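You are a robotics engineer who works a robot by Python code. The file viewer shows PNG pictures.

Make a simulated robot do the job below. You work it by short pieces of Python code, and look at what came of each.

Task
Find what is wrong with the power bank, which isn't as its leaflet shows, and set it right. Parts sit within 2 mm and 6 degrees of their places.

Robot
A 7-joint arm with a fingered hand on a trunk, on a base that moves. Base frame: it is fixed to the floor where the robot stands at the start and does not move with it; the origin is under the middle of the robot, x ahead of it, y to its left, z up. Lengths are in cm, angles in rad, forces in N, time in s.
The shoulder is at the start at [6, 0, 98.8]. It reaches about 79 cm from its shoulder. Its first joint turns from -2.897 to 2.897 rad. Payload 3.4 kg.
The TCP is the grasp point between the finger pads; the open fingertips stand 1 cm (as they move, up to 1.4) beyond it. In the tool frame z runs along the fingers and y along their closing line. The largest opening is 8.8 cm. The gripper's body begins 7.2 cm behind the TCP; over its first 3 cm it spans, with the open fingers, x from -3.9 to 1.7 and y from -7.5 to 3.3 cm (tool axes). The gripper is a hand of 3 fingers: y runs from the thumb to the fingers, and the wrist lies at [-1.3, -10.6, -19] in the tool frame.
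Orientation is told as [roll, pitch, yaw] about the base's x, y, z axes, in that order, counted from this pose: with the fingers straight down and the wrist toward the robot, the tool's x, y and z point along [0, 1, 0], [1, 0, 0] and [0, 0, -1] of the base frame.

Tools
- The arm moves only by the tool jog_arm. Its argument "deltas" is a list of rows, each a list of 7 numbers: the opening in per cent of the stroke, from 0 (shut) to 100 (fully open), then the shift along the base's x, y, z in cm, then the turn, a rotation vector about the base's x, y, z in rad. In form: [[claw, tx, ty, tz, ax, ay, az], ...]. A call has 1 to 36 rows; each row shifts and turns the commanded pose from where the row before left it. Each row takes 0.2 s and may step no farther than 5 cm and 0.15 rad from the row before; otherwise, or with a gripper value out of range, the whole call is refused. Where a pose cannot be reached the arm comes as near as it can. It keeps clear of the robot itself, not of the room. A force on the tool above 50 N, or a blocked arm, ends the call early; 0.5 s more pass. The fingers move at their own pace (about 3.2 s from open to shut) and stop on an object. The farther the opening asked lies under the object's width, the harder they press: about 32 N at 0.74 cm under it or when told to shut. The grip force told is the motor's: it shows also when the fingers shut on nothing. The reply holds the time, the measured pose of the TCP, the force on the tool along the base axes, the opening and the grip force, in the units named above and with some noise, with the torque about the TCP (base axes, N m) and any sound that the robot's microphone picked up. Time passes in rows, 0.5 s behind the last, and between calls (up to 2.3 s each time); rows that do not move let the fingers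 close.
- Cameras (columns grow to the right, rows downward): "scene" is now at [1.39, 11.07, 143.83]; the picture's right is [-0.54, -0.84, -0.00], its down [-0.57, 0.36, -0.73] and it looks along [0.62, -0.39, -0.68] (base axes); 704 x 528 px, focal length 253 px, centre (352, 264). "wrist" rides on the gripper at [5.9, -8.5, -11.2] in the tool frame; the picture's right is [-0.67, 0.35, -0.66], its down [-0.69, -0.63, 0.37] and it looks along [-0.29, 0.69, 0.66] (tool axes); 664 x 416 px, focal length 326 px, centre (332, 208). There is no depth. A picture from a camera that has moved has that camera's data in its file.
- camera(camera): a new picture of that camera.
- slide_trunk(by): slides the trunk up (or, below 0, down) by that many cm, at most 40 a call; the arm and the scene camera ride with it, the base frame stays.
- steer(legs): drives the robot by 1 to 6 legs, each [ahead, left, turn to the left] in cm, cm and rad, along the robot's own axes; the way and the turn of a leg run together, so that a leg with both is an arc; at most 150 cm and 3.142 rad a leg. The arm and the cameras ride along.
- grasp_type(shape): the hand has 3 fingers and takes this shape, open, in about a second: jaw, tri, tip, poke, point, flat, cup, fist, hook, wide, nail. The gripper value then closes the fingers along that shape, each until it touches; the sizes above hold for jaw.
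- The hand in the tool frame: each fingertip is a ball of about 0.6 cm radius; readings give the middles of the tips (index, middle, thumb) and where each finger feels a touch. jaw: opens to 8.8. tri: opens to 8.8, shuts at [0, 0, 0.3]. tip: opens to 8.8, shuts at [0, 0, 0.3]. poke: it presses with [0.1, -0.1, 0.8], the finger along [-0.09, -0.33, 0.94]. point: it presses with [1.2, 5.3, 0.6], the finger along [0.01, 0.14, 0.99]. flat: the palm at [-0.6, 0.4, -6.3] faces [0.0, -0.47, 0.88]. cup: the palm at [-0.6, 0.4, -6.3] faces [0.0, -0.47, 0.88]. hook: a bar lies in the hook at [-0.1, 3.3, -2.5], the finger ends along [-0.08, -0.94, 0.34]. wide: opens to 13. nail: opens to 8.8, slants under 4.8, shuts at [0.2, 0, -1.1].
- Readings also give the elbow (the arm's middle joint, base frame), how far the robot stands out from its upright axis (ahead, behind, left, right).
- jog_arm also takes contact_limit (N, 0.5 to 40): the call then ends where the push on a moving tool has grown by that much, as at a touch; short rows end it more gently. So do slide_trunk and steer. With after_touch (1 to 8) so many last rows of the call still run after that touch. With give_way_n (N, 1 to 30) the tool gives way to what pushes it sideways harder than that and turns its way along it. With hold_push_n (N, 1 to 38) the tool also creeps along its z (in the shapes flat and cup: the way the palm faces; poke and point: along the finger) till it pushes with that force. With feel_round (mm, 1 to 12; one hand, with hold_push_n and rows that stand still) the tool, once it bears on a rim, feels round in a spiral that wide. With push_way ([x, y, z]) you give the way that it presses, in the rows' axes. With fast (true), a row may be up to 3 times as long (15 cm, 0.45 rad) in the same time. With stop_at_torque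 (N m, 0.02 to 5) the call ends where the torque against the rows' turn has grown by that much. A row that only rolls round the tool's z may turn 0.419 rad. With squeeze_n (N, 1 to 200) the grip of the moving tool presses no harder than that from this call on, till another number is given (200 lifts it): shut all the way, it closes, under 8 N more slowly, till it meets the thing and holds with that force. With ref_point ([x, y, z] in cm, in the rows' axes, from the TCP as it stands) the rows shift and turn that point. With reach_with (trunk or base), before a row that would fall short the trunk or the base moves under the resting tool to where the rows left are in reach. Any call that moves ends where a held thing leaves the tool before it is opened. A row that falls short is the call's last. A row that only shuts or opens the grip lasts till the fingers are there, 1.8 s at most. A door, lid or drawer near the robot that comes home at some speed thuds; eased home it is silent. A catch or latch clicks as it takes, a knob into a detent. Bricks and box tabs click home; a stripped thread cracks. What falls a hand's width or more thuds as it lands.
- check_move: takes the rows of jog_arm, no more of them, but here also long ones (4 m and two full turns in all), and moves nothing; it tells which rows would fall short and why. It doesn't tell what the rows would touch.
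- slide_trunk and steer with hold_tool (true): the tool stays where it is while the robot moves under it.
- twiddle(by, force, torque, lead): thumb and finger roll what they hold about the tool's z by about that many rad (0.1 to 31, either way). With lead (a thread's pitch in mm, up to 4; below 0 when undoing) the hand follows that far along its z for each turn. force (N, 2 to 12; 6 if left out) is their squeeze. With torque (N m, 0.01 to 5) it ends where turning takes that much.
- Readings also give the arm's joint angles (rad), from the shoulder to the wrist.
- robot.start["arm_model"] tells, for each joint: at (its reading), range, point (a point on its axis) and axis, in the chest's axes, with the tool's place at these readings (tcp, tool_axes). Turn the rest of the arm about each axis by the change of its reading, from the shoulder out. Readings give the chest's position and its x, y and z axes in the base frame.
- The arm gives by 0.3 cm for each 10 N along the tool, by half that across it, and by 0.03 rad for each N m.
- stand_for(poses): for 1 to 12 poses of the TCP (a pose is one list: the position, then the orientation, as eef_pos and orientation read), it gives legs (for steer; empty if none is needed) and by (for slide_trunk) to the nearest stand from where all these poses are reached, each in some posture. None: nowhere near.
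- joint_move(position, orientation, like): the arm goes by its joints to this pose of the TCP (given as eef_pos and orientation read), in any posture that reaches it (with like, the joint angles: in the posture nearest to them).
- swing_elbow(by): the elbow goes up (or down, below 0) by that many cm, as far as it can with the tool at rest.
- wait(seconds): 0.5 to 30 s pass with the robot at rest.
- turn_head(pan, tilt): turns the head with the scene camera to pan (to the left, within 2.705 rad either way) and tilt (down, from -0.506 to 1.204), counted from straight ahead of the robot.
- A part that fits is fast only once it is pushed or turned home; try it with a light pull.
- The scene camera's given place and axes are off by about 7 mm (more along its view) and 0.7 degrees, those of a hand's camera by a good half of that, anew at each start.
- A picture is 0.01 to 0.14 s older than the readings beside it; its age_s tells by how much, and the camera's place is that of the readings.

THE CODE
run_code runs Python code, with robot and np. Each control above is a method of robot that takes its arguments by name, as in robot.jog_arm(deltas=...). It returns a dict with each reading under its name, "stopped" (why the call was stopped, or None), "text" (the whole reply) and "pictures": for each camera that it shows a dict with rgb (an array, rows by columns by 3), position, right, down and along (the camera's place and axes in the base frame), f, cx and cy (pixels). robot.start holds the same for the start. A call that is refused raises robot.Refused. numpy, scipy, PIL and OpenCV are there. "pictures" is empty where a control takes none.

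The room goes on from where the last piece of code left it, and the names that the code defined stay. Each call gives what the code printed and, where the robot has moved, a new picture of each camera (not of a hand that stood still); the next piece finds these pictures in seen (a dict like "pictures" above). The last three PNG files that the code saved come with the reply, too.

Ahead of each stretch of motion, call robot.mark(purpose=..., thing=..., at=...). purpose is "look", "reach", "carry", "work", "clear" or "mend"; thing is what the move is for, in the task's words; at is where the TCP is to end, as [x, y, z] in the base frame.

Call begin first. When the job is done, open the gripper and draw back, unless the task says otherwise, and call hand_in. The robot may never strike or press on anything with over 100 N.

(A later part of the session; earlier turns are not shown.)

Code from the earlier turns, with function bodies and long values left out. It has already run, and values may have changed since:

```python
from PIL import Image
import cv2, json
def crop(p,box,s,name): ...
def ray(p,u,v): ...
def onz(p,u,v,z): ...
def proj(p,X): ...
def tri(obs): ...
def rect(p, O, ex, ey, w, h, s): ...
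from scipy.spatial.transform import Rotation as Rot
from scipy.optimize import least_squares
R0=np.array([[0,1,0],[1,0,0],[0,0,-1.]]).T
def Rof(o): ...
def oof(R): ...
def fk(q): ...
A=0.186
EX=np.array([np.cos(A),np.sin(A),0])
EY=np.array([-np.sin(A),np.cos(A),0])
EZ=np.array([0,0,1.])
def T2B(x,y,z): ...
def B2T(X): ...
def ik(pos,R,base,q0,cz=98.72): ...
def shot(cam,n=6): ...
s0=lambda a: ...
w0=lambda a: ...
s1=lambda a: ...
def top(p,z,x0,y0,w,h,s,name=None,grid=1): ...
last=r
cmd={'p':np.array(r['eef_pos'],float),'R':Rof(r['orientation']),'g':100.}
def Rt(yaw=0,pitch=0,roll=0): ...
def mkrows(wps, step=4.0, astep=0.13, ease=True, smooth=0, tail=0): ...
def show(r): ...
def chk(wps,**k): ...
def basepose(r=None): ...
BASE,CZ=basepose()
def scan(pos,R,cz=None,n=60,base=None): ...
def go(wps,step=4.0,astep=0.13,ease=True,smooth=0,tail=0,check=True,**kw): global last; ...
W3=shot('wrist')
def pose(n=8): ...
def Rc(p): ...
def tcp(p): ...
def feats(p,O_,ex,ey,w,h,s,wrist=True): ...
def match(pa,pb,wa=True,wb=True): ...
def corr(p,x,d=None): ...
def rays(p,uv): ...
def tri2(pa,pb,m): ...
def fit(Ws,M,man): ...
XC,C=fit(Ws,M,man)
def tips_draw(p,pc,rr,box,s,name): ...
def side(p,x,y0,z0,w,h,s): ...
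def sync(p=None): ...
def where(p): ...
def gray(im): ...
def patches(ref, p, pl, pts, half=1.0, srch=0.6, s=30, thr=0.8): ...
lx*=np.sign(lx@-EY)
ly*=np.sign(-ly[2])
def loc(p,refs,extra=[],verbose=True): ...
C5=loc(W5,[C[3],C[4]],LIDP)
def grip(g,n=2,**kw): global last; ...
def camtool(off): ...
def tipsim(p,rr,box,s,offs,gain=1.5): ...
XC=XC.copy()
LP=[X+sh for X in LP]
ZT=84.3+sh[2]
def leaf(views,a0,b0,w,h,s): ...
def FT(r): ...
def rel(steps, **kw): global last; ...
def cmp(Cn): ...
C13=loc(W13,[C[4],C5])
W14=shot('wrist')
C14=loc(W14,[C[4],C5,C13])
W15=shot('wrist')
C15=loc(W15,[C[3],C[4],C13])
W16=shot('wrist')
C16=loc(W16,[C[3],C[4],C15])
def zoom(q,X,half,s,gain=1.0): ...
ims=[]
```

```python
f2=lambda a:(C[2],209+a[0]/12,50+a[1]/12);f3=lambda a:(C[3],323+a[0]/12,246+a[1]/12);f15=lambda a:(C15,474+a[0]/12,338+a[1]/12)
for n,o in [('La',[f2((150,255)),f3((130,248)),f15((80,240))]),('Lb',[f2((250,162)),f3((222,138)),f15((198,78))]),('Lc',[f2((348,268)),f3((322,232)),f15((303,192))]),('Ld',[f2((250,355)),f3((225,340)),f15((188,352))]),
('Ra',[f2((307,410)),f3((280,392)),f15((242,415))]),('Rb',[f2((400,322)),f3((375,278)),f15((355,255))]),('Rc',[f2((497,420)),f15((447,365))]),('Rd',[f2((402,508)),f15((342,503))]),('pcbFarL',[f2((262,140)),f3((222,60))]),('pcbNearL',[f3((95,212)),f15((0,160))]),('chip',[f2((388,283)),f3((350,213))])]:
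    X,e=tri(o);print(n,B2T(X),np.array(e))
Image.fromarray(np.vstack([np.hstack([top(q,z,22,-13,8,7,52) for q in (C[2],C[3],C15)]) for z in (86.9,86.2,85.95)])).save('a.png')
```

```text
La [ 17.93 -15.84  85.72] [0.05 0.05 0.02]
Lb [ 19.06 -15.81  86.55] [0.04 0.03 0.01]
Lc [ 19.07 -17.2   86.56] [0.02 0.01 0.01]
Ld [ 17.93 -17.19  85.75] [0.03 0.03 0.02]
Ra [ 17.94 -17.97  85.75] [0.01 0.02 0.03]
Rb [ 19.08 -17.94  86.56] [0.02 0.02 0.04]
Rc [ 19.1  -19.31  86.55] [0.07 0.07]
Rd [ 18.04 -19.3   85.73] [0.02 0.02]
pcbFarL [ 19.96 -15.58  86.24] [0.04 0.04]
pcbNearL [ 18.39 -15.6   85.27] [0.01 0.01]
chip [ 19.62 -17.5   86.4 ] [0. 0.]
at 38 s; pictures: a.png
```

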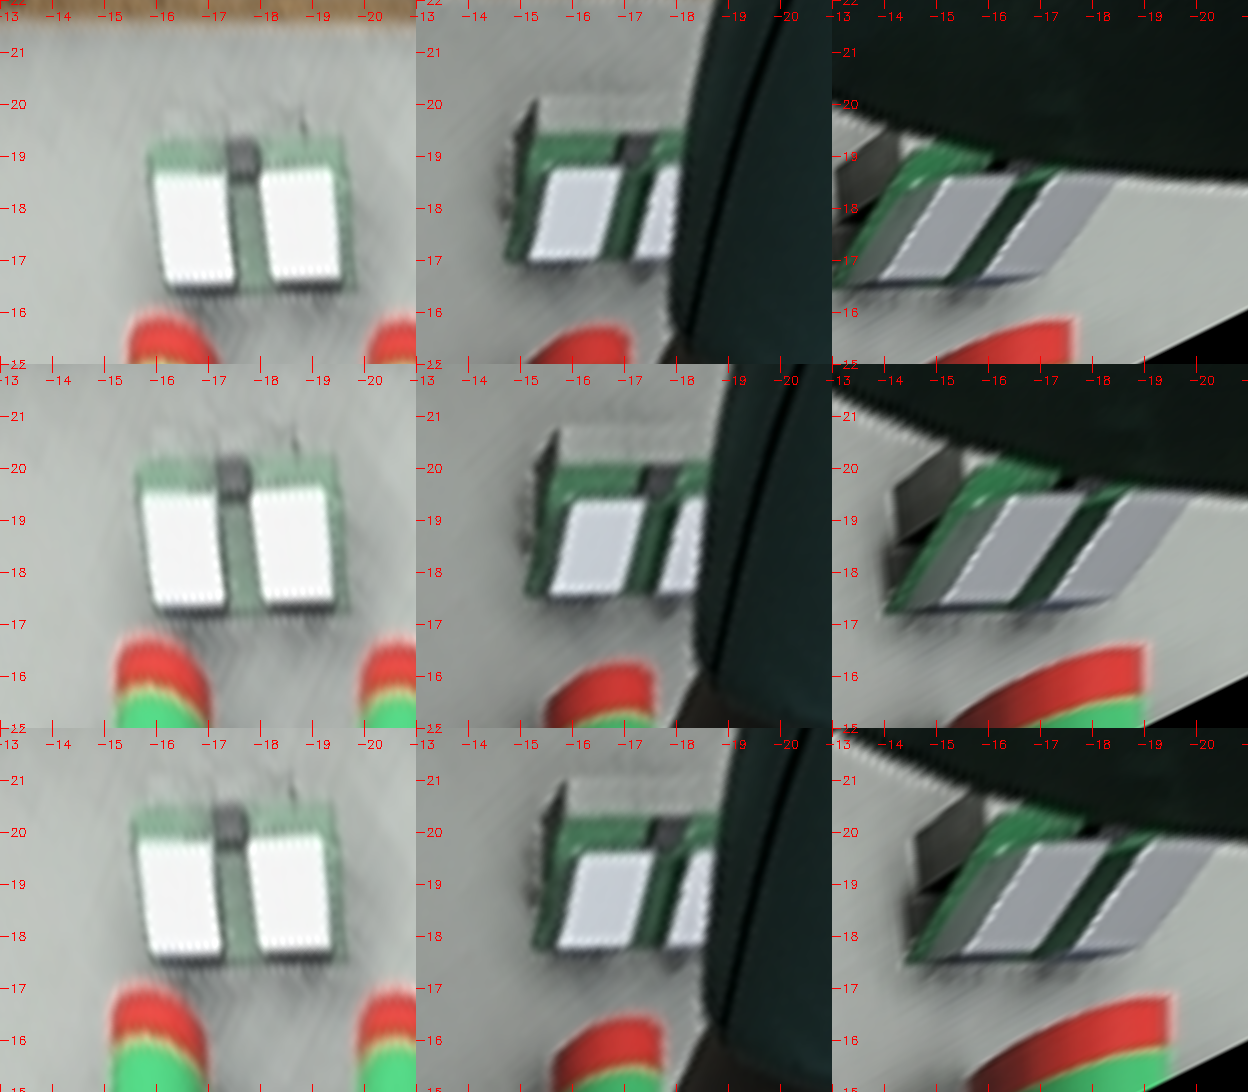

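```python
def RT(*steps):
    # successive rotations about table axes applied to the yaw-0 pose
    R=np.eye(3)
    for ax,a in steps: R=Rot.from_euler(ax,a).as_matrix()@R
    return Rot.from_euler('z',A).as_matrix()@R@R0
TB=np.radians(35.9)
RB=RT(('z',np.pi/2),('y',-TB));print('tool z in table',RB[:,2]@EX,RB[:,2]@EY,RB[2,2])
PB=T2B(18.65,-17.56,85.94)-RB[:,2]*0.3
pre=PB-RB[:,2]*5
cmd['p']=C16['tcp'].copy();cmd['R']=Rt(0.02)
up=T2B(11.3,1.9,92)
chk([(up,Rt(0.02),66),(T2B(13,-8,94),RT(('z',np.pi/4),('y',-TB/2)),66),(pre,RB,66),(PB,RB,60)],astep=0.14)
for q,el,m in scan(pre,RB,n=30):
    if m>0.3: print('  ',q,el,round(m,2))
qu,_=ik(up,Rt(0.02),BASE,np.array(last['joint angles']));print(qu)
```

```text
tool z in table 0.5863723567357892 6.107958699335679e-19 -0.8100416404457959
every row is in reach
fingertips at the last pose, as now bent (base frame): [[81.8, -20.1, 85.5], [83.0, -19.9, 86.4], [83.2, -25.2, 86.0]]
   [-1.9  -0.92 -1.74  1.87 -0.29  0.54 -1.77] [ 16.02 -18.86  15.38] 0.55
   [-0.77  0.7  -1.21  1.87 -1.51 -1.33  0.29] [21.    9.94 19.23] 0.68
   [-0.12  0.36 -0.36  1.87 -1.89 -0.94  0.35] [18.23  0.19 23.32] 0.69
   [-0.11  0.35 -0.35  1.87 -1.9  -0.93  0.35] [18.2   0.09 23.33] 0.69
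   [-0.    0.34 -0.23  1.87 -1.93 -0.91  0.36] [18.02 -0.74 23.41] 0.69
   [ 0.12  0.34 -0.09  1.87 -1.98 -0.87  0.38] [17.82 -1.71 23.47] 0.69
   [ 0.36  0.34  0.18  1.87 -2.06 -0.81  0.42] [17.45 -3.58 23.44] 0.69
   [ 0.56  0.36  0.42  1.87 -2.16 -0.76  0.47] [17.14 -5.33 23.25] 0.69
   [ 0.59  0.37  0.45  1.87  0.97  0.75 -2.67] [17.1  -5.6  23.21] 0.33
   [ 0.64  0.38  0.51  1.87 -2.2  -0.73  0.49] [17.02 -6.07 23.13] 0.67
   [ 0.71  0.39  0.59  1.87 -2.24 -0.71  0.51] [16.9  -6.78 22.98] 0.62
   [ 0.96  0.49  0.9   1.87  0.68  0.62 -2.49] [ 16.45 -10.09  21.95] 0.52
   [ 0.96  0.5   0.91  1.87  0.67  0.62 -2.48] [ 16.44 -10.2   21.91] 0.52
   [ 1.18  0.74  1.25  1.87  0.12  0.53 -2.08] [ 16.   -15.77  18.56] 0.69
   [ 1.22  0.82  1.32  1.87 -0.06  0.53 -1.95] [ 15.98 -17.17  17.27] 0.69
   [ 1.22  0.82  1.33  1.87 -0.07  0.53 -1.94] [ 15.98 -17.24  17.21] 0.69
   [ 1.22  0.82  1.33  1.87 -0.08  0.53 -1.93] [ 15.98 -17.32  17.12] 0.69
   [ 1.26  1.36  1.67  1.87 -1.03  0.78 -1.29] [ 17.09 -23.14   5.84] 0.69
   [ 1.26  1.03  1.48  1.87 -0.52  0.58 -1.61] [ 16.16 -20.36  13.23] 0.69
   [ 1.26  1.32  1.65  1.87 -0.98  0.75 -1.31] [ 16.95 -22.97   6.72] 0.69
   [ 1.27  1.29  1.63  1.87 -0.94  0.73 -1.34] [ 16.83 -22.77   7.55] 0.69
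   [ 1.27  1.25  1.61  1.87 -0.89  0.71 -1.36] [ 16.71 -22.56   8.32] 0.69
[ 1.75 -0.45  2.14  1.79  0.13  0.51  0.44]
at 38 s; pictures: scene, wrist
```

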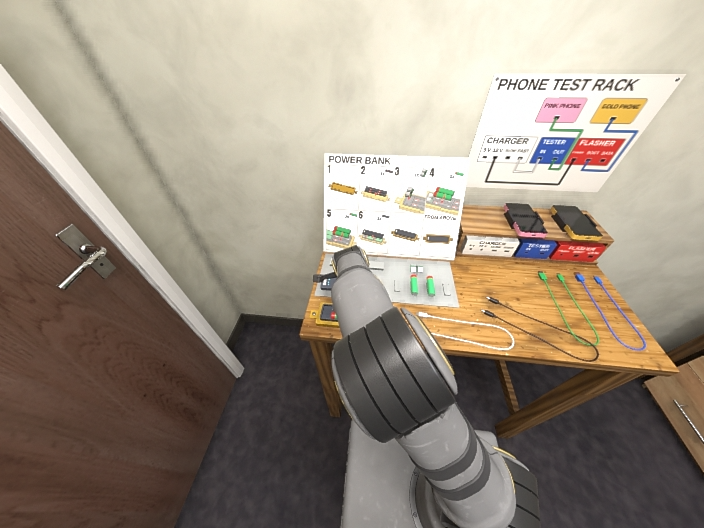

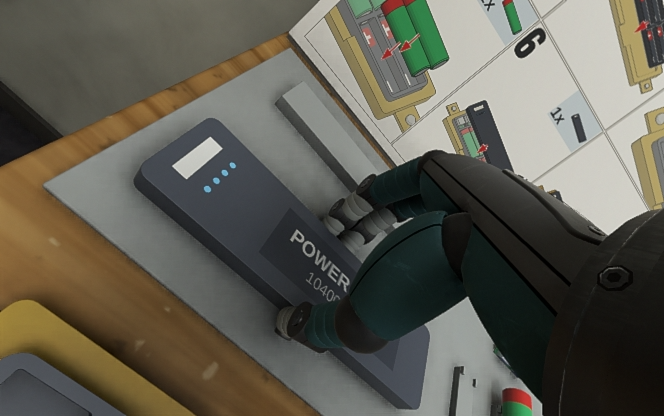

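```python
pre=PB-RB[:,2]*5.5
robot.mark(purpose="clear",thing="power bank lid",at=list(up))
grip(64,1)
robot.mark(purpose="reach",thing="power bank board",at=list(PB))
go([(T2B(11.5,1.95,88.5),Rt(0.02),66),(up,Rt(0.02),70),(T2B(13,-8,94),RT(('z',np.pi/4),('y',-TB/2)),85),(pre,RB,100)],astep=0.14)
last=robot.grasp_type(shape='tip');show(last)
W17=shot('wrist');S17=shot('scene');r17=last
crop(W17,(0,0,664,416),2,'a.png')
crop(S17,(305,250,465,340),8,'b.png')
```

```text
t 39.3 T [11.53  1.96 86.32] o [0.002, 0.002, 0.018] F [0.5, 0.7, 0.2] M [0.01, 0.0, -0.01] open 5.78 ff 0.1 stopped None
  tips [[0.59, 3.36, 0.43], [-0.91, 3.44, 0.39], [-0.02, -3.62, 0.22]] q [1.85, -0.543, 2.255, 1.848, 0.218, 0.367, 0.401] elbow [37.05, -19.88, 120.03]
   mean force : [0.09, -0.18, -0.18]
   joints allow a turn about the tool's z of : [1.92, -0.175]
t 42.8 T [ 15.28 -17.84  90.8 ] o [-0.623, 0.0, 1.571] F [0.4, 0.4, 0.0] M [0.01, 0.04, 0.01] open 8.51 ff 0.2 stopped None
  tips [[0.53, 4.92, 0.19], [-1.0, 4.84, 0.26], [0.04, -5.05, 0.01]] q [2.489, -0.539, 2.112, 1.88, 1.494, 1.199, -2.843] elbow [44.98, -25.51, 120.22]
   joints allow a turn about the tool's z of : [1.396, -0.873]
t 43.7 T [ 15.28 -17.83  90.79] o [-0.623, 0.0, 1.571] F [-0.1, 0.0, 0.3] M [0.01, 0.0, 0.03] open 8.77 ff 0.1 stopped None
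  tips [[0.11, 4.86, 0.18], [-0.84, -0.3, -3.58], [0.04, -5.05, 0.01]] q [2.489, -0.539, 2.112, 1.88, 1.492, 1.197, -2.843] elbow [44.98, -25.51, 120.22]
at 44 s; pictures: scene, wrist, a.png, b.png
```

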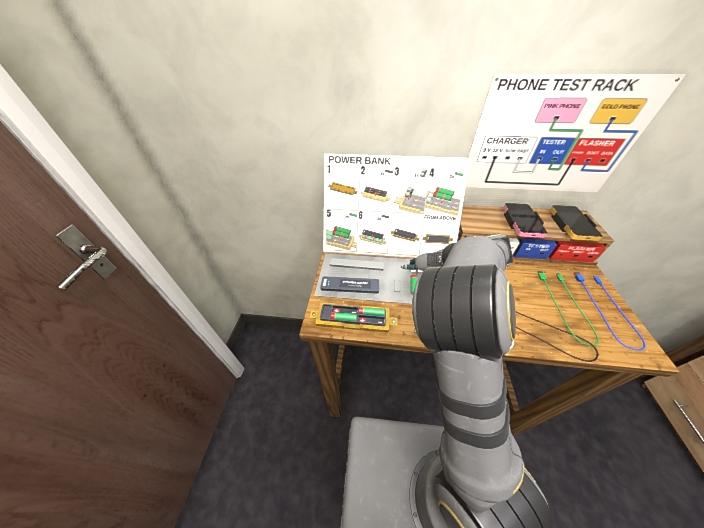

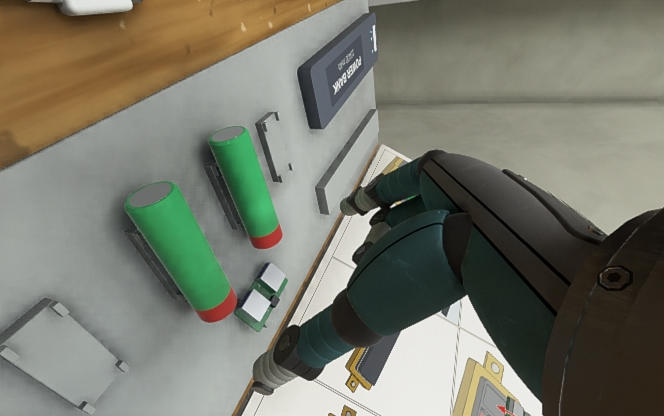

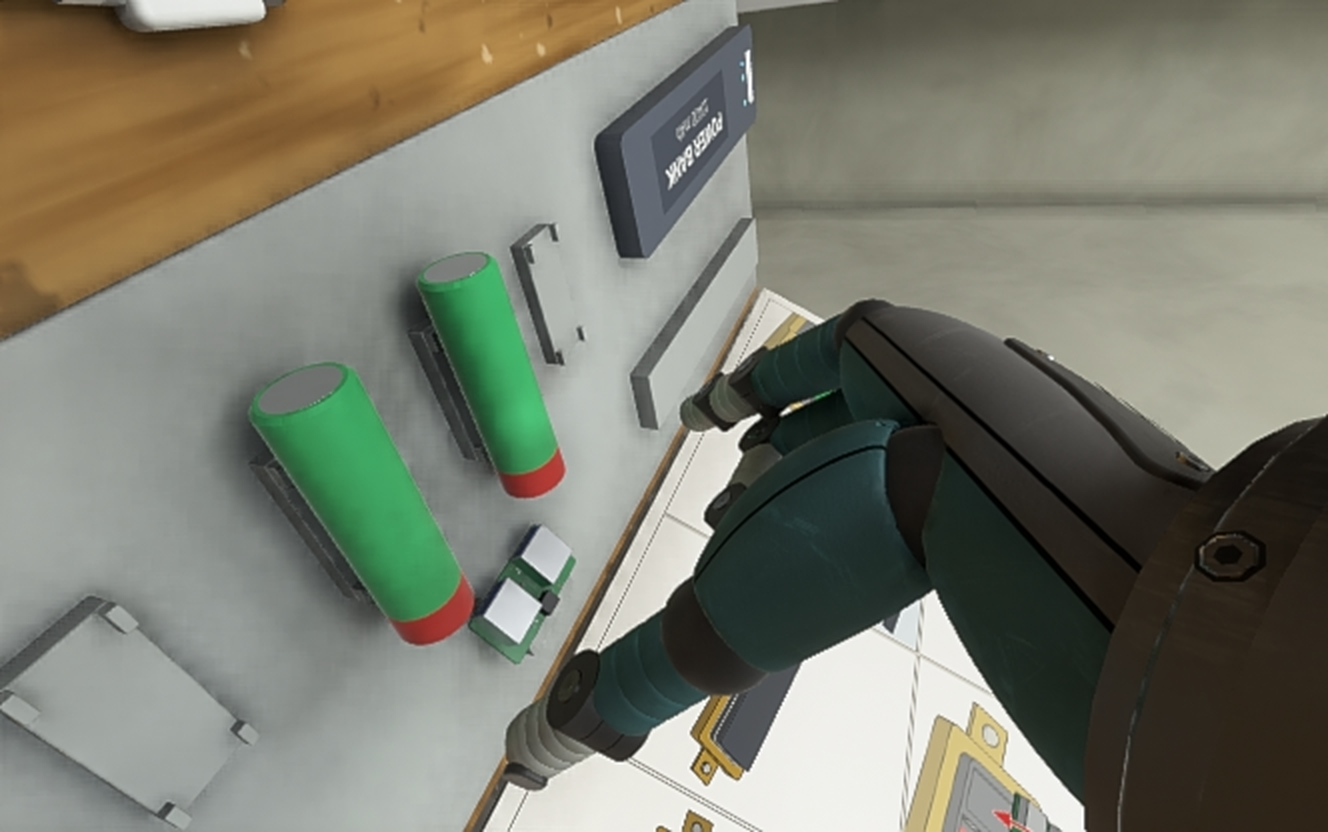

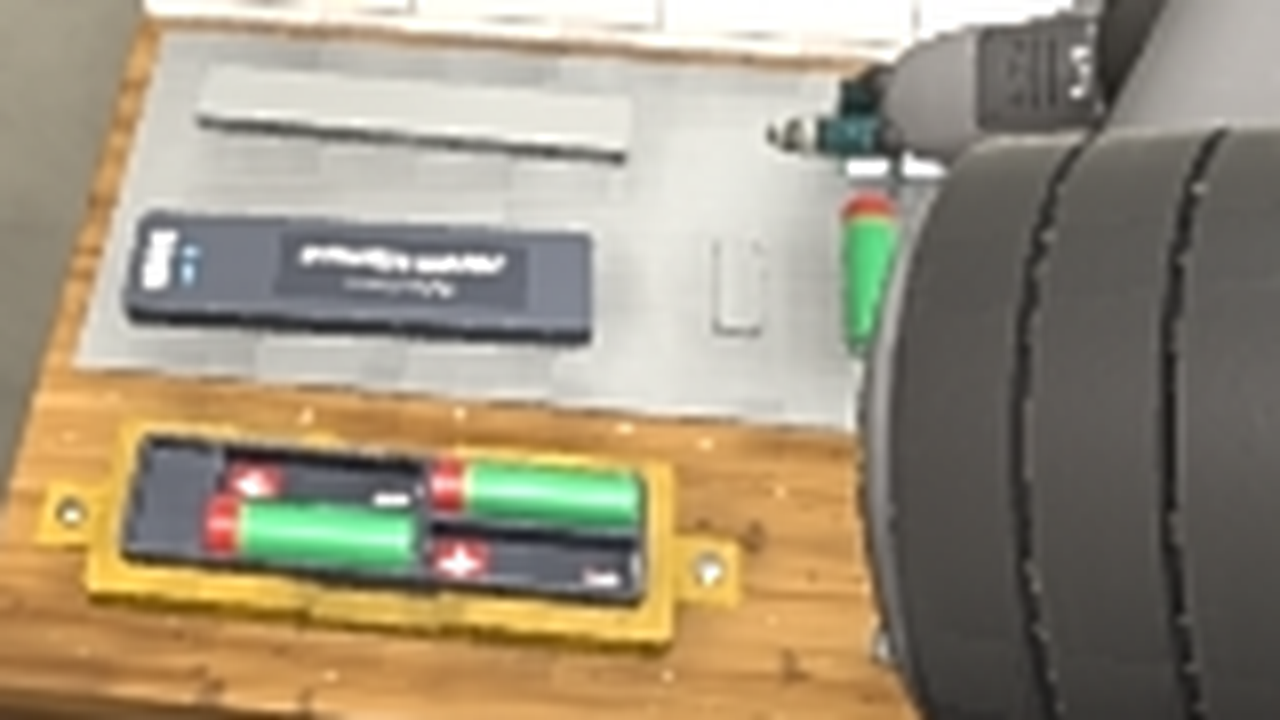

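```python
def board_pts(c,Rb):
    # board frame: u long axis, v toward chip, n up; origin = middle of socket tops
    L=[]
    for s in (1,-1):
        L.append([(s*1.74,-0.7,0),(s*1.74,0.7,0),(s*0.38,0.7,0),(s*0.38,-0.7,0)])
    L.append([(1.94,-0.72,-0.7),(1.94,1.25,-0.7),(-1.94,1.25,-0.7),(-1.94,-0.72,-0.7)])
    return [c+np.array(l)@Rb.T for l in L]
Rb0=np.stack([EY,EX*np.cos(TB)+EZ*np.sin(TB),-EX*np.sin(TB)+EZ*np.cos(TB)],1);cb0=T2B(18.5,-17.56,86.145)
def over(q,polys,X,half,s,gain=1.0,col=(255,0,0)):
    im,box=zoom(q,X,half,s,gain)
    for l in polys: cv2.polylines(im,[np.round((proj(q,l)-box[:2])*s).astype(np.int32)],True,col,1)
    return im,box
q17=corr(W17,XC);where(W17)
im,b=over(q17,board_pts(cb0,Rb0),cb0,50,12);print(b);Image.fromarray(im).save('a.png')
crop(W17,(190,100,400,260),6,'b.png')
crop(W3,(190,190,400,350),6,'c.png')
```

```text
at [ 15.12 -17.64  90.67] [-0.6197, 0.0003, 1.5725]
(213, 240, 313, 340)
at 44 s; pictures: a.png, b.png, c.png
```

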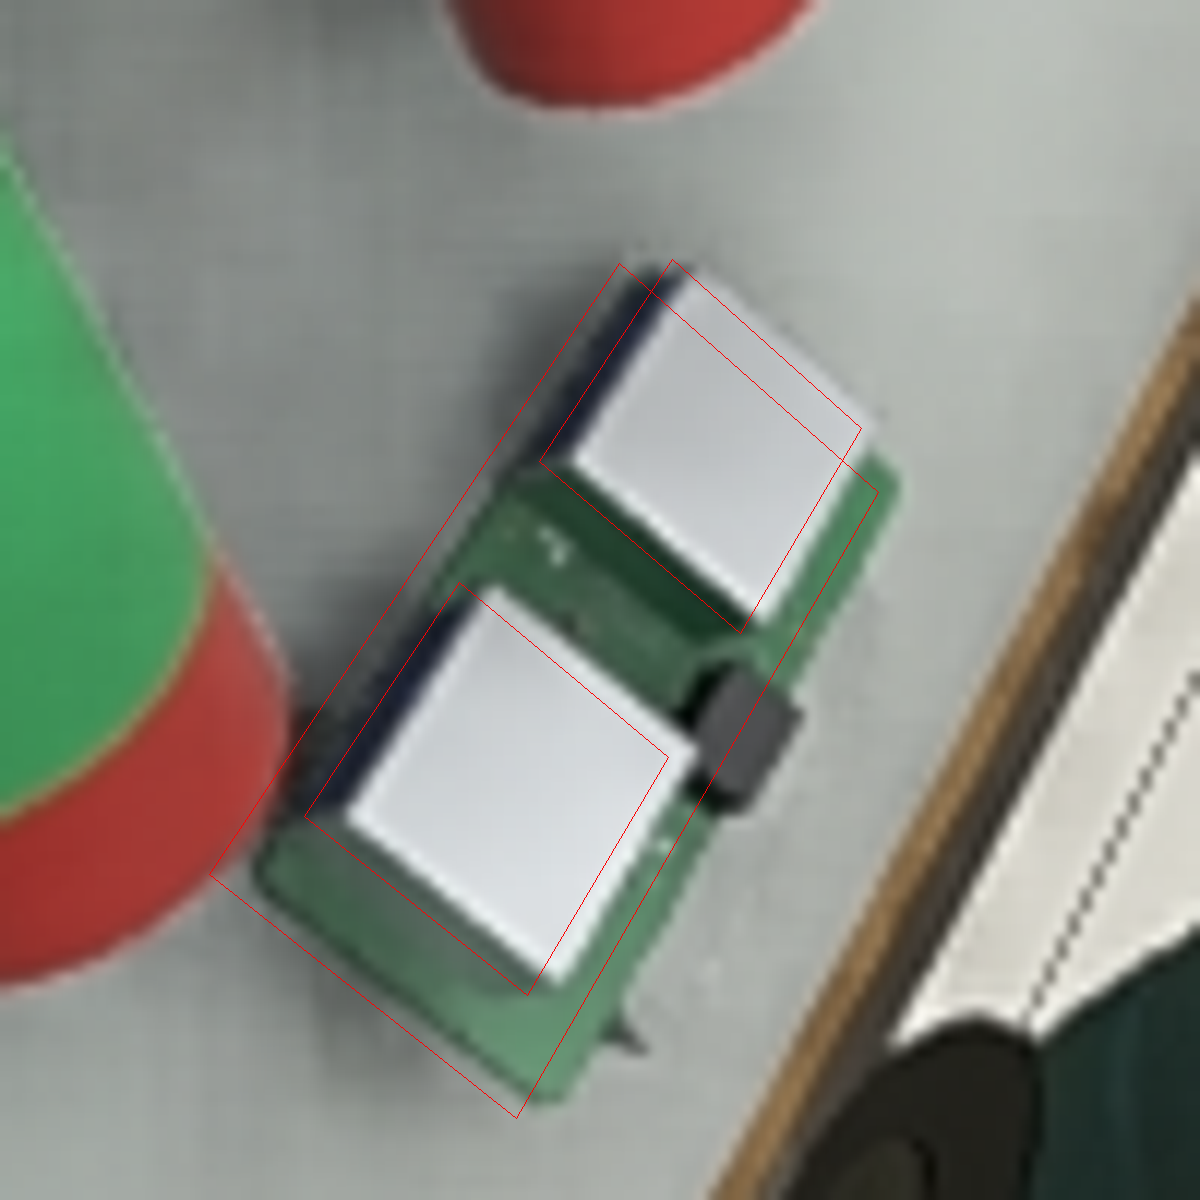

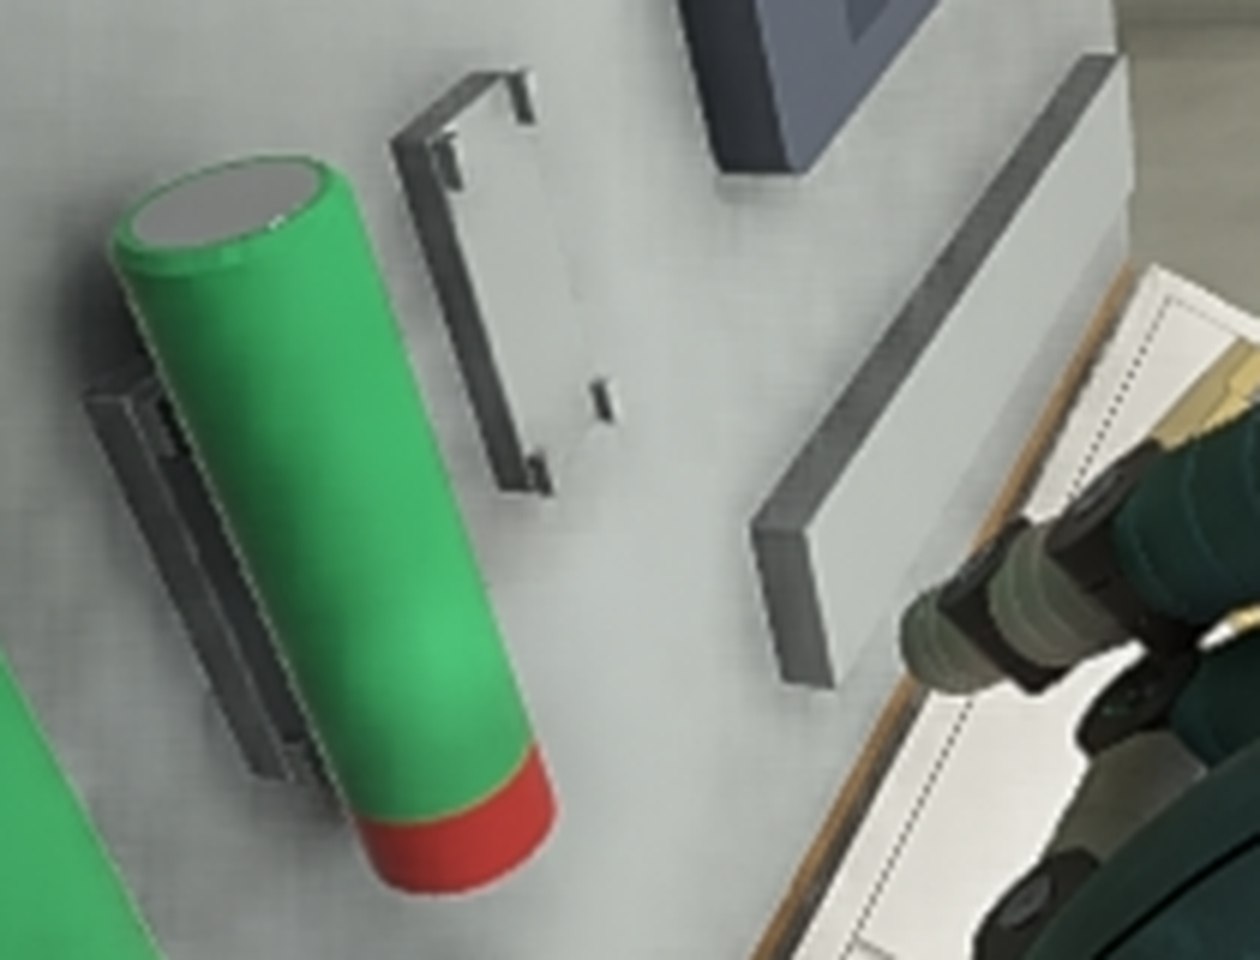

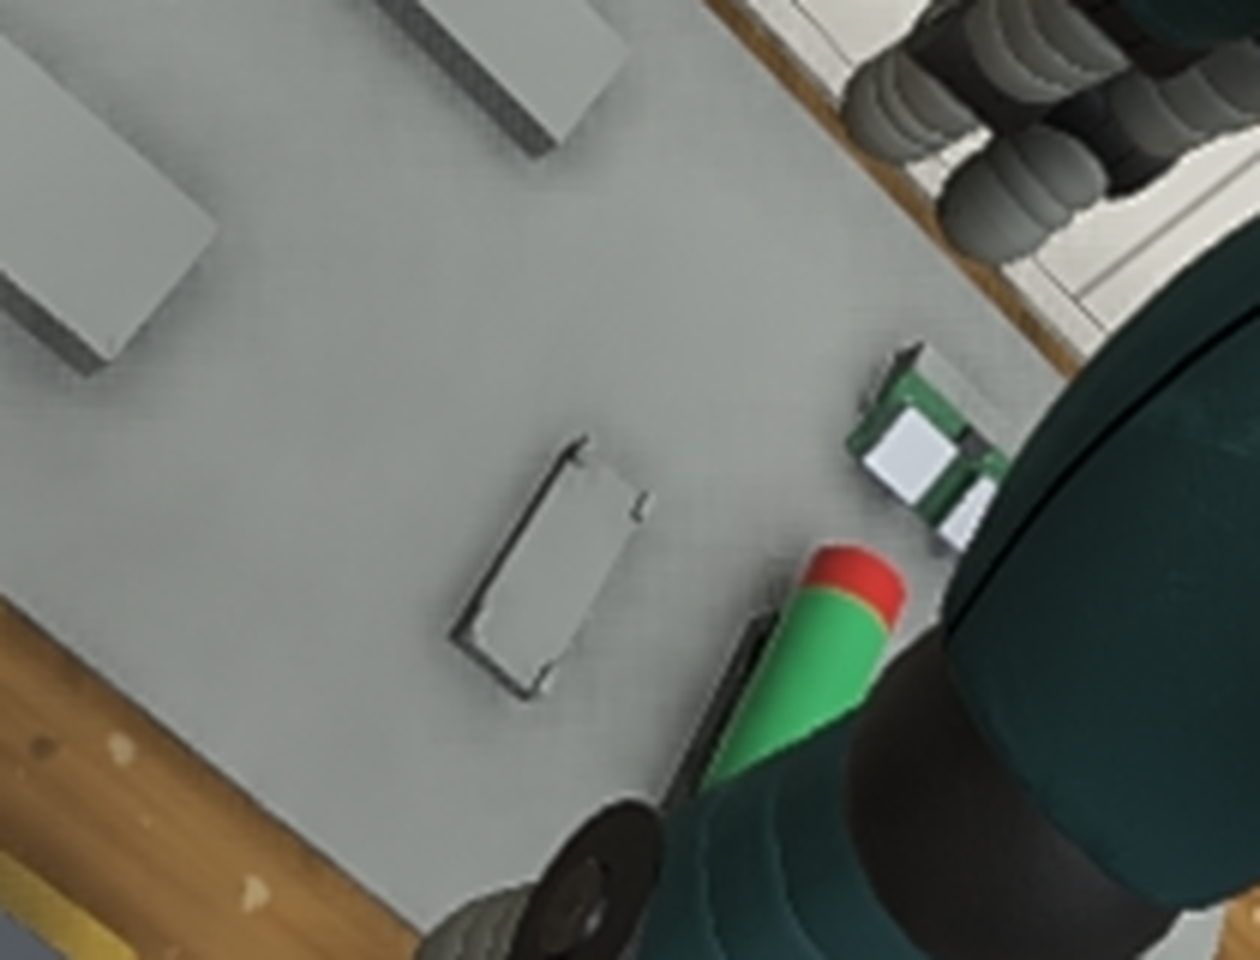

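```python
def pnp(p,Xs,uv,sig=0.5):
    Xs=np.array(Xs);uv=np.array(uv)
    def f(d):
        e=((proj(corr(p,XC,d),Xs)-uv)/sig).ravel()
        return np.r_[np.sign(e)*np.sqrt(2*np.log1p(e*e/2)),d[:3]/0.2,d[3:]/0.004]
    s=least_squares(f,np.zeros(6),x_scale=[.1]*3+[.003]*3);q=corr(p,XC,s.x)
    t,R=tcp(corr(p,np.zeros(6),s.x));q['tcp']=t;q['R']=R
    print('pnp d',np.round(s.x,4).tolist(),'res',np.round(np.linalg.norm(proj(q,Xs)-uv,axis=1),1),'tcp',B2T(t),np.round(oof(R)-[0,0,A],4).tolist())
    return q
bp=board_pts(cb0,Rb0)
Xs=[bp[0][0],bp[0][1],bp[0][2],bp[0][3],bp[1][3],bp[1][2],bp[1][1],bp[1][0]]
uv=[(213+a/12,240+b/12) for a,b in [(695,268),(880,425),(765,628),(570,460),(494,585),(698,750),(560,987),(343,818)]]
Xs+=[onz(C[3],190+255/6,190+893/6,ZT),onz(C[3],190+122/6,190+748/6,ZT)];uv+=[(243.5,26.5),(270.5,24.5)]
for ref in (C[3],C[4],C15):
    a,b=patches(ref,q17,(lx,ly),LP,half=1.2,srch=0.9,s=14);Xs+=a;uv+=b
C17=pnp(W17,Xs,uv)
for n,o in [('r2FR',[(C17,190+804/6,100+531/6),(C[3],190+557/6,190+145/6)]),('r2BR',[(C17,190+836/6,100+688/6),(C[3],190+630/6,190+50/6)]),('r2FRb',[(C17,190+750/6,100+527/6),(C[3],190+535/6,190+158/6)]),('r2FL',[(C17,190+1117/6,100+56/6),(C[3],154,84.5)])]:
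    X,e=tri(o);print(n,B2T(X),np.array(e))
print(B2T(cmd['p']),B2T(PB))
```

```text
pnp d [-0.0055, -0.0527, -0.1768, 0.0005, -0.0016, -0.0001] res [1.1 0.8 0.5 0.2 0.6 0.4 0.5 0.6 0.5 0.2] tcp [ 15.11 -17.69  90.51] [-0.6213, 0.0001, 1.5723]
r2FR [18.2  -7.54 85.93] [0.02 0.02]
r2BR [20.95 -7.6  85.97] [0.01 0.01]
r2FRb [18.25 -7.54 85.14] [0.01 0.01]
r2FL [18.81  9.31 85.76] [0.01 0.01]
[ 15.25 -17.56  90.64] [ 18.47 -17.56  86.18]
at 44 s; pictures: none, as the robot has not moved
```

```python
cmd['p']=C17['tcp'].copy();cmd['g']=100
GB=cb0+Rb0@np.array([0,0.15,-0.25]);PB=GB-RB[:,2]*0.28
go([(PB-RB[:,2]*1.5,RB,58),(PB,RB,55)],step=0.7,contact_limit=3,tail=1)
W18=shot('wrist');r18=last;where(W18);print(B2T(PB))
q18=corr(W18,XC)
im,b=over(q18,bp,cb0,75,8);print(b);Image.fromarray(im).save('a.png')
```

```text
t 46.5 T [ 18.79 -17.5   86.35] o [-0.622, 0.001, 1.573] F [-0.2, -0.3, 1.3] M [0.01, 0.02, 0.02] open 4.92 ff 0.0 stopped None
  tips [[-0.01, 2.97, 0.35], [-0.86, -0.4, -4.04], [0.0, -3.04, 0.23]] q [2.513, -0.848, 2.063, 1.737, 1.738, 1.325, -2.862] elbow [49.05, -22.01, 114.72]
   joints allow a turn about the tool's z of : [1.396, -0.698]
at [ 18.91 -17.66  86.31] [-0.6203, -0.0012, 1.5715]
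[ 18.6  -17.56  86.26]
(242, 184, 392, 334)
at 47 s; pictures: scene, wrist, a.png
```

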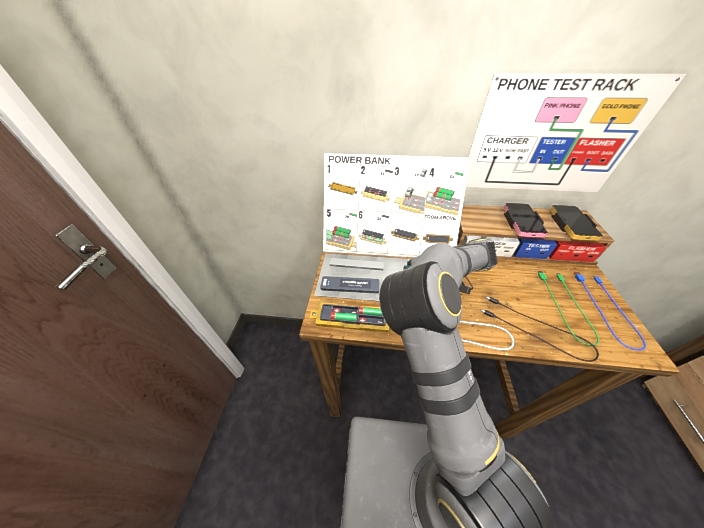

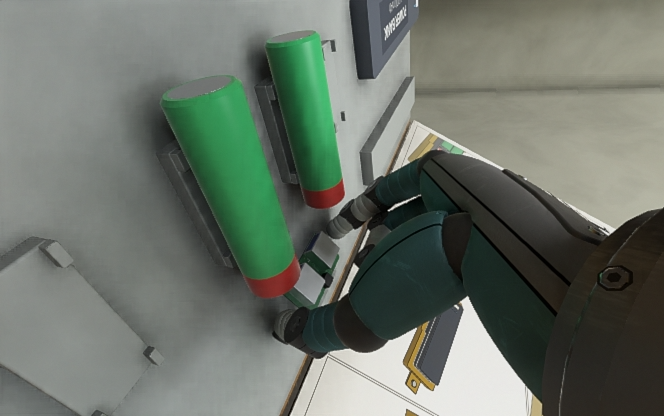

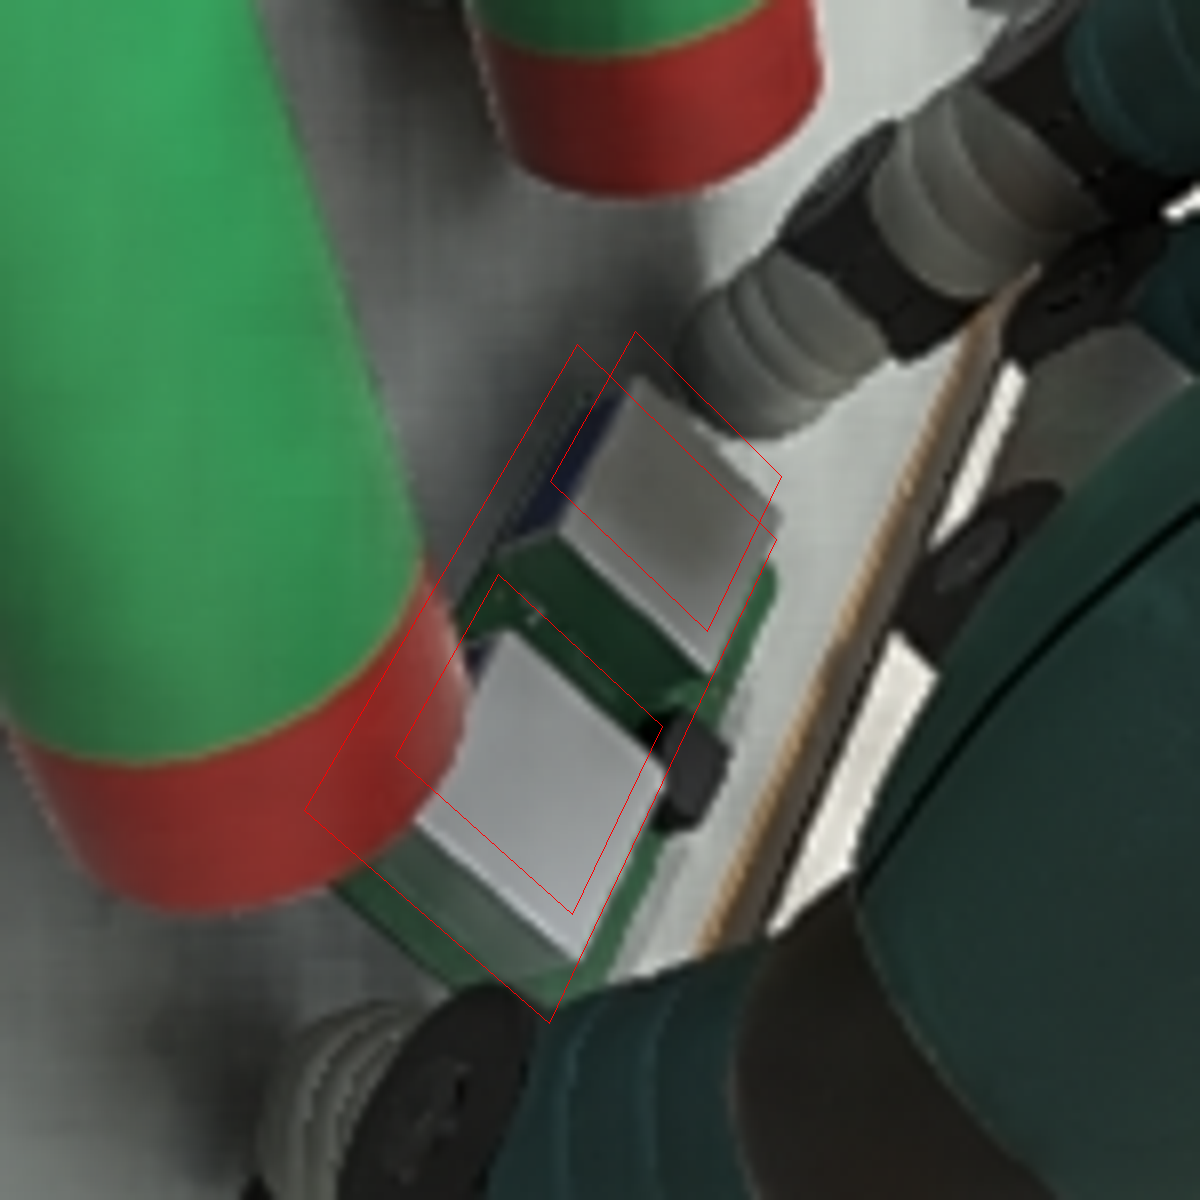

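```python
Xs=[bp[0][0],bp[0][1],bp[0][2],bp[0][3],bp[1][3],bp[1][2],bp[1][1],T2B(18.2,-7.54,85.93),T2B(20.95,-7.6,85.97)]
uv=[(242+a/8,184+b/8) for a,b in [(637,374),(781,510),(710,675),(558,532),(505,628),(667,775),(582,962)]]+[(371,153),(373,186)]
C18=pnp(W18,Xs,uv)
print('board in tool',C18['R'].T@(cb0-C18['tcp']))
for t in r18['fingertips']: print(Rb0.T@(C18['tcp']+C18['R']@np.array(t)-cb0))
crop(W18,(140,20,440,310),4,'a.png')
```

```text
pnp d [-0.274, 0.0837, -0.0574, 0.0019, 0.0006, -0.0004] res [0.3 1.2 0.3 0.6 0.7 0.3 0.5 1.3 0.3] tcp [ 18.66 -17.52  86.26] [-0.6201, -0.0032, 1.5712]
board in tool [ 0.2  -0.04  0.  ]
[ 3.01  0.21 -0.34]
[-0.37  1.08  4.04]
[-3.    0.19 -0.24]
at 47 s; pictures: a.png
```

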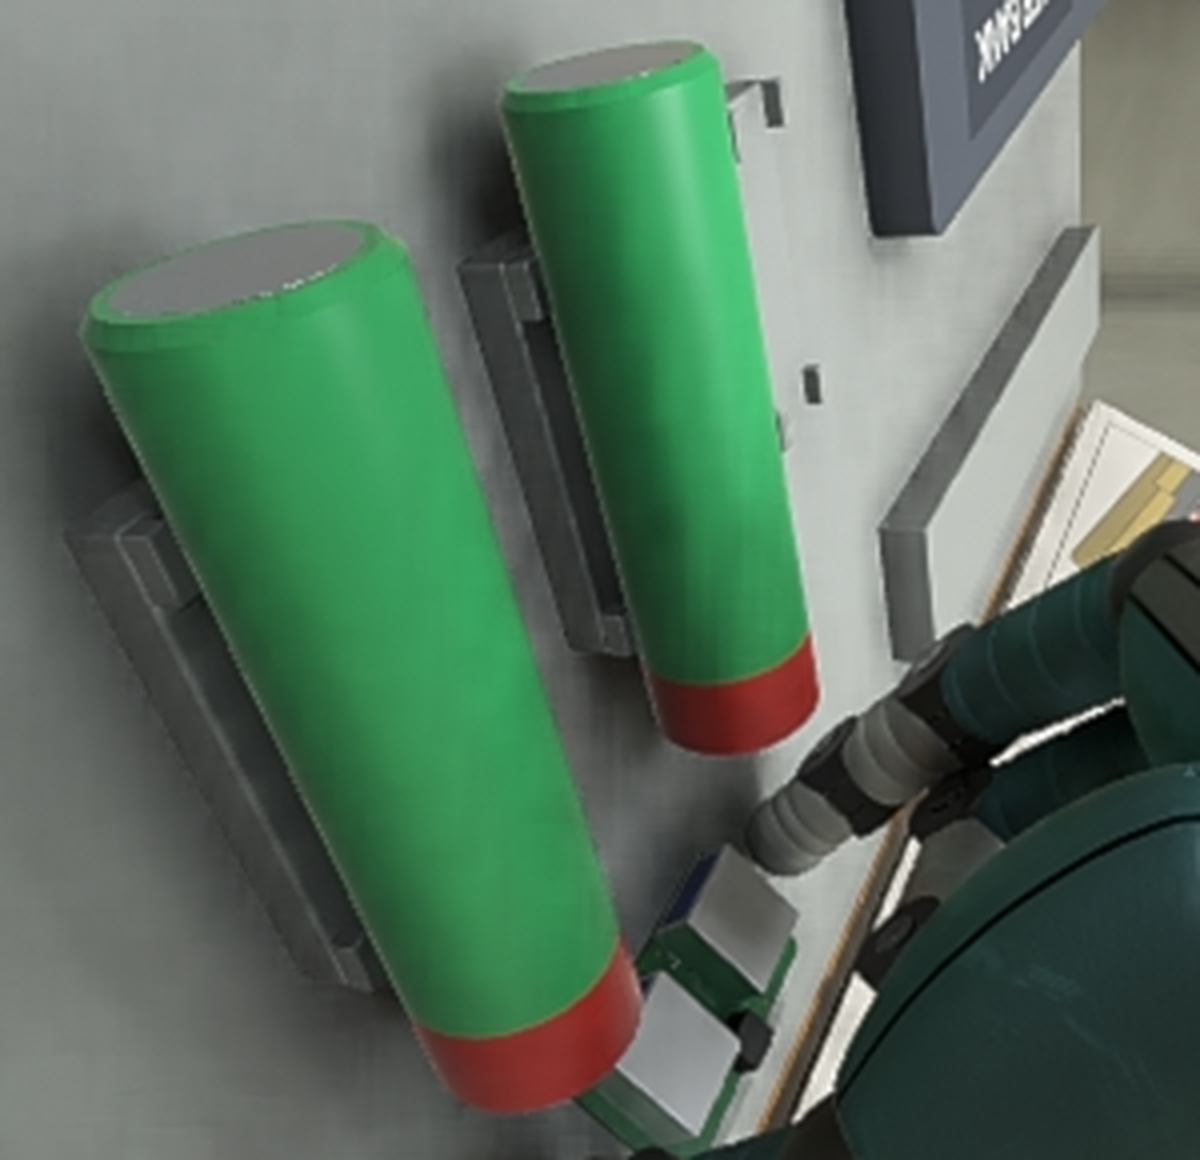

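```python
grip(0,3,squeeze_n=7)
W19=shot('wrist');r19=last
q19=dict(C18);q19['rgb']=W19['rgb']
im,b=over(q19,bp,cb0,60,10);print(b);Image.fromarray(im).save('a.png')
```

```text
t 48.1 T [ 18.79 -17.5   86.32] o [-0.622, 0.002, 1.573] F [-0.4, -0.5, 0.0] M [0.01, 0.0, 0.0] open 3.44 ff 6.5 stopped None
  tips [[0.0, 2.28, 0.25], [-0.74, -0.35, -4.44], [0.04, -2.37, 0.36]] q [2.513, -0.85, 2.063, 1.737, 1.738, 1.323, -2.862] elbow [49.05, -22.01, 114.72]
   mean force : [-0.1, 0.07, 0.02]
   touch : [[-0.04, 1.88, 0.31], None, [0.0, -1.99, 0.25]]
   joints allow a turn about the tool's z of : [1.396, -0.698]
(258, 205, 378, 325)
at 48 s; pictures: scene, wrist, a.png
```

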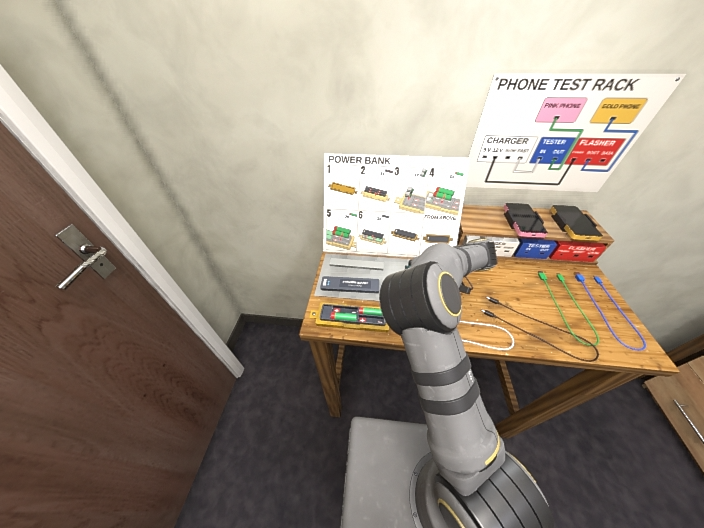

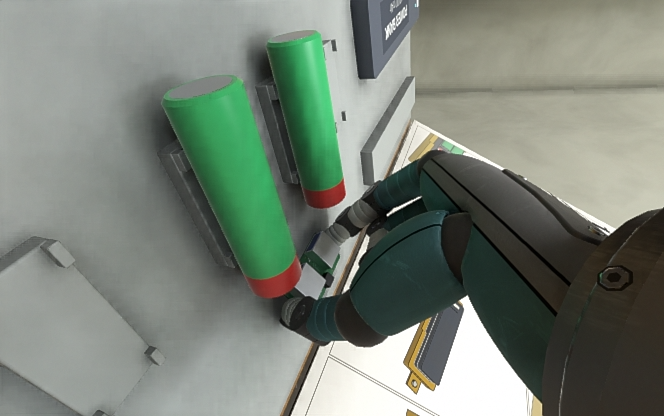

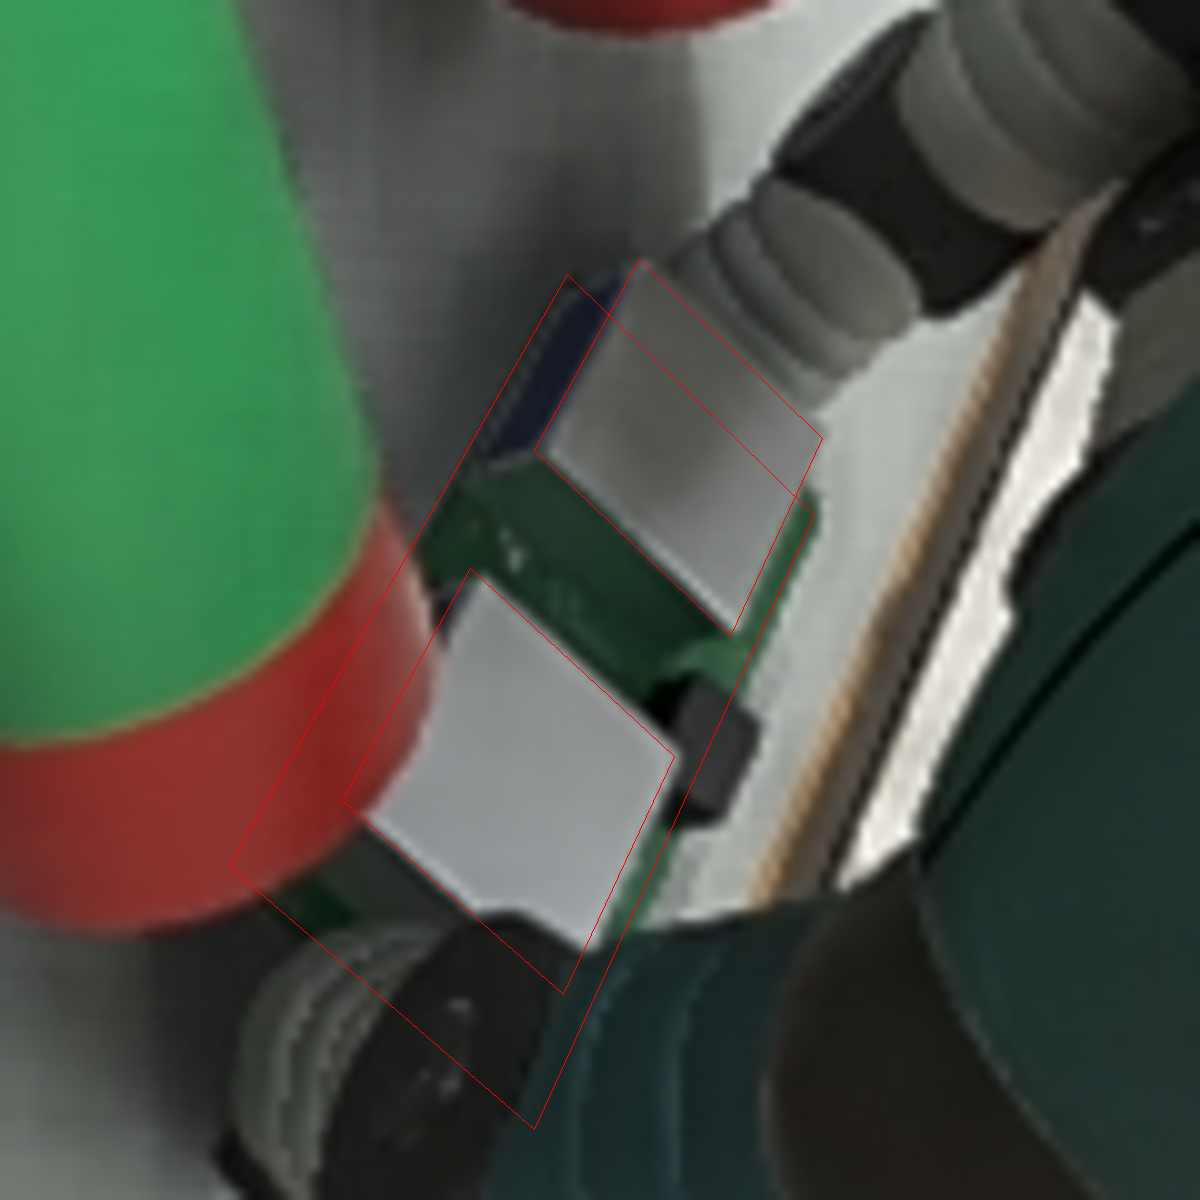

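```python
cmd['p']=C18['tcp'].copy()
YS=-0.009
wps=[(PB+EZ*2.0-EX*0.3,RB,0),(T2B(16.5,-16,92),RT(('z',np.pi/2-0.1),('y',-TB+0.05)),0),(T2B(9,-4,94),RT(('z',np.pi/4),('y',-TB/2)),0),(T2B(1.5,6.5,91.5),Rt(YS),0),(T2B(0.9,7.05,88.7),Rt(YS),0)]
chk(wps+[(T2B(0.9,7.05,87.3),Rt(YS),0)],step=2.5,astep=0.12)
robot.mark(purpose="carry",thing="power bank board",at=list(T2B(0.9,7.05,87.7)))
go(wps,step=2.5,astep=0.12,tail=1)
W20=shot('wrist');r20=last;C20=loc(W20,[C[4],C5,C13,C14])
crop(W20,(180,130,480,400),4,'a.png')
```

```text
every row is in reach
fingertips at the last pose, as now bent (base frame): [[63.1, -1.0, 87.1], [60.7, -2.1, 92.0], [58.5, -1.8, 87.1]]
t 52.9 T [ 1.11  7.11 88.83] o [0.0, -0.005, -0.01] F [0.1, -0.7, -0.7] M [0.01, -0.02, -0.01] open 3.47 ff 7.0 stopped None
  tips [[0.0, 2.28, 0.25], [-0.64, -0.25, -4.93], [-0.06, -2.38, 0.2]] q [1.543, -0.251, 2.335, 2.039, -0.583, 0.555, 1.297] elbow [33.56, -25.73, 123.49]
   touch : [[-0.03, 1.94, 0.34], None, [0.03, -2.0, 0.21]]
   joints allow a turn about the tool's z of : [2.443, -0.349]
loc [26, 0, 0, 17, 0, 0, 24, 0, 0, 26, 0, 0] d [-0.0353, -0.0154, -0.0871, -0.0011, 0.0009, 0.0] med 0.03 tcp [ 1.    7.15 88.82] [0.0009, -0.0051, -0.0096]
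at 53 s; pictures: scene, wrist, a.png
```

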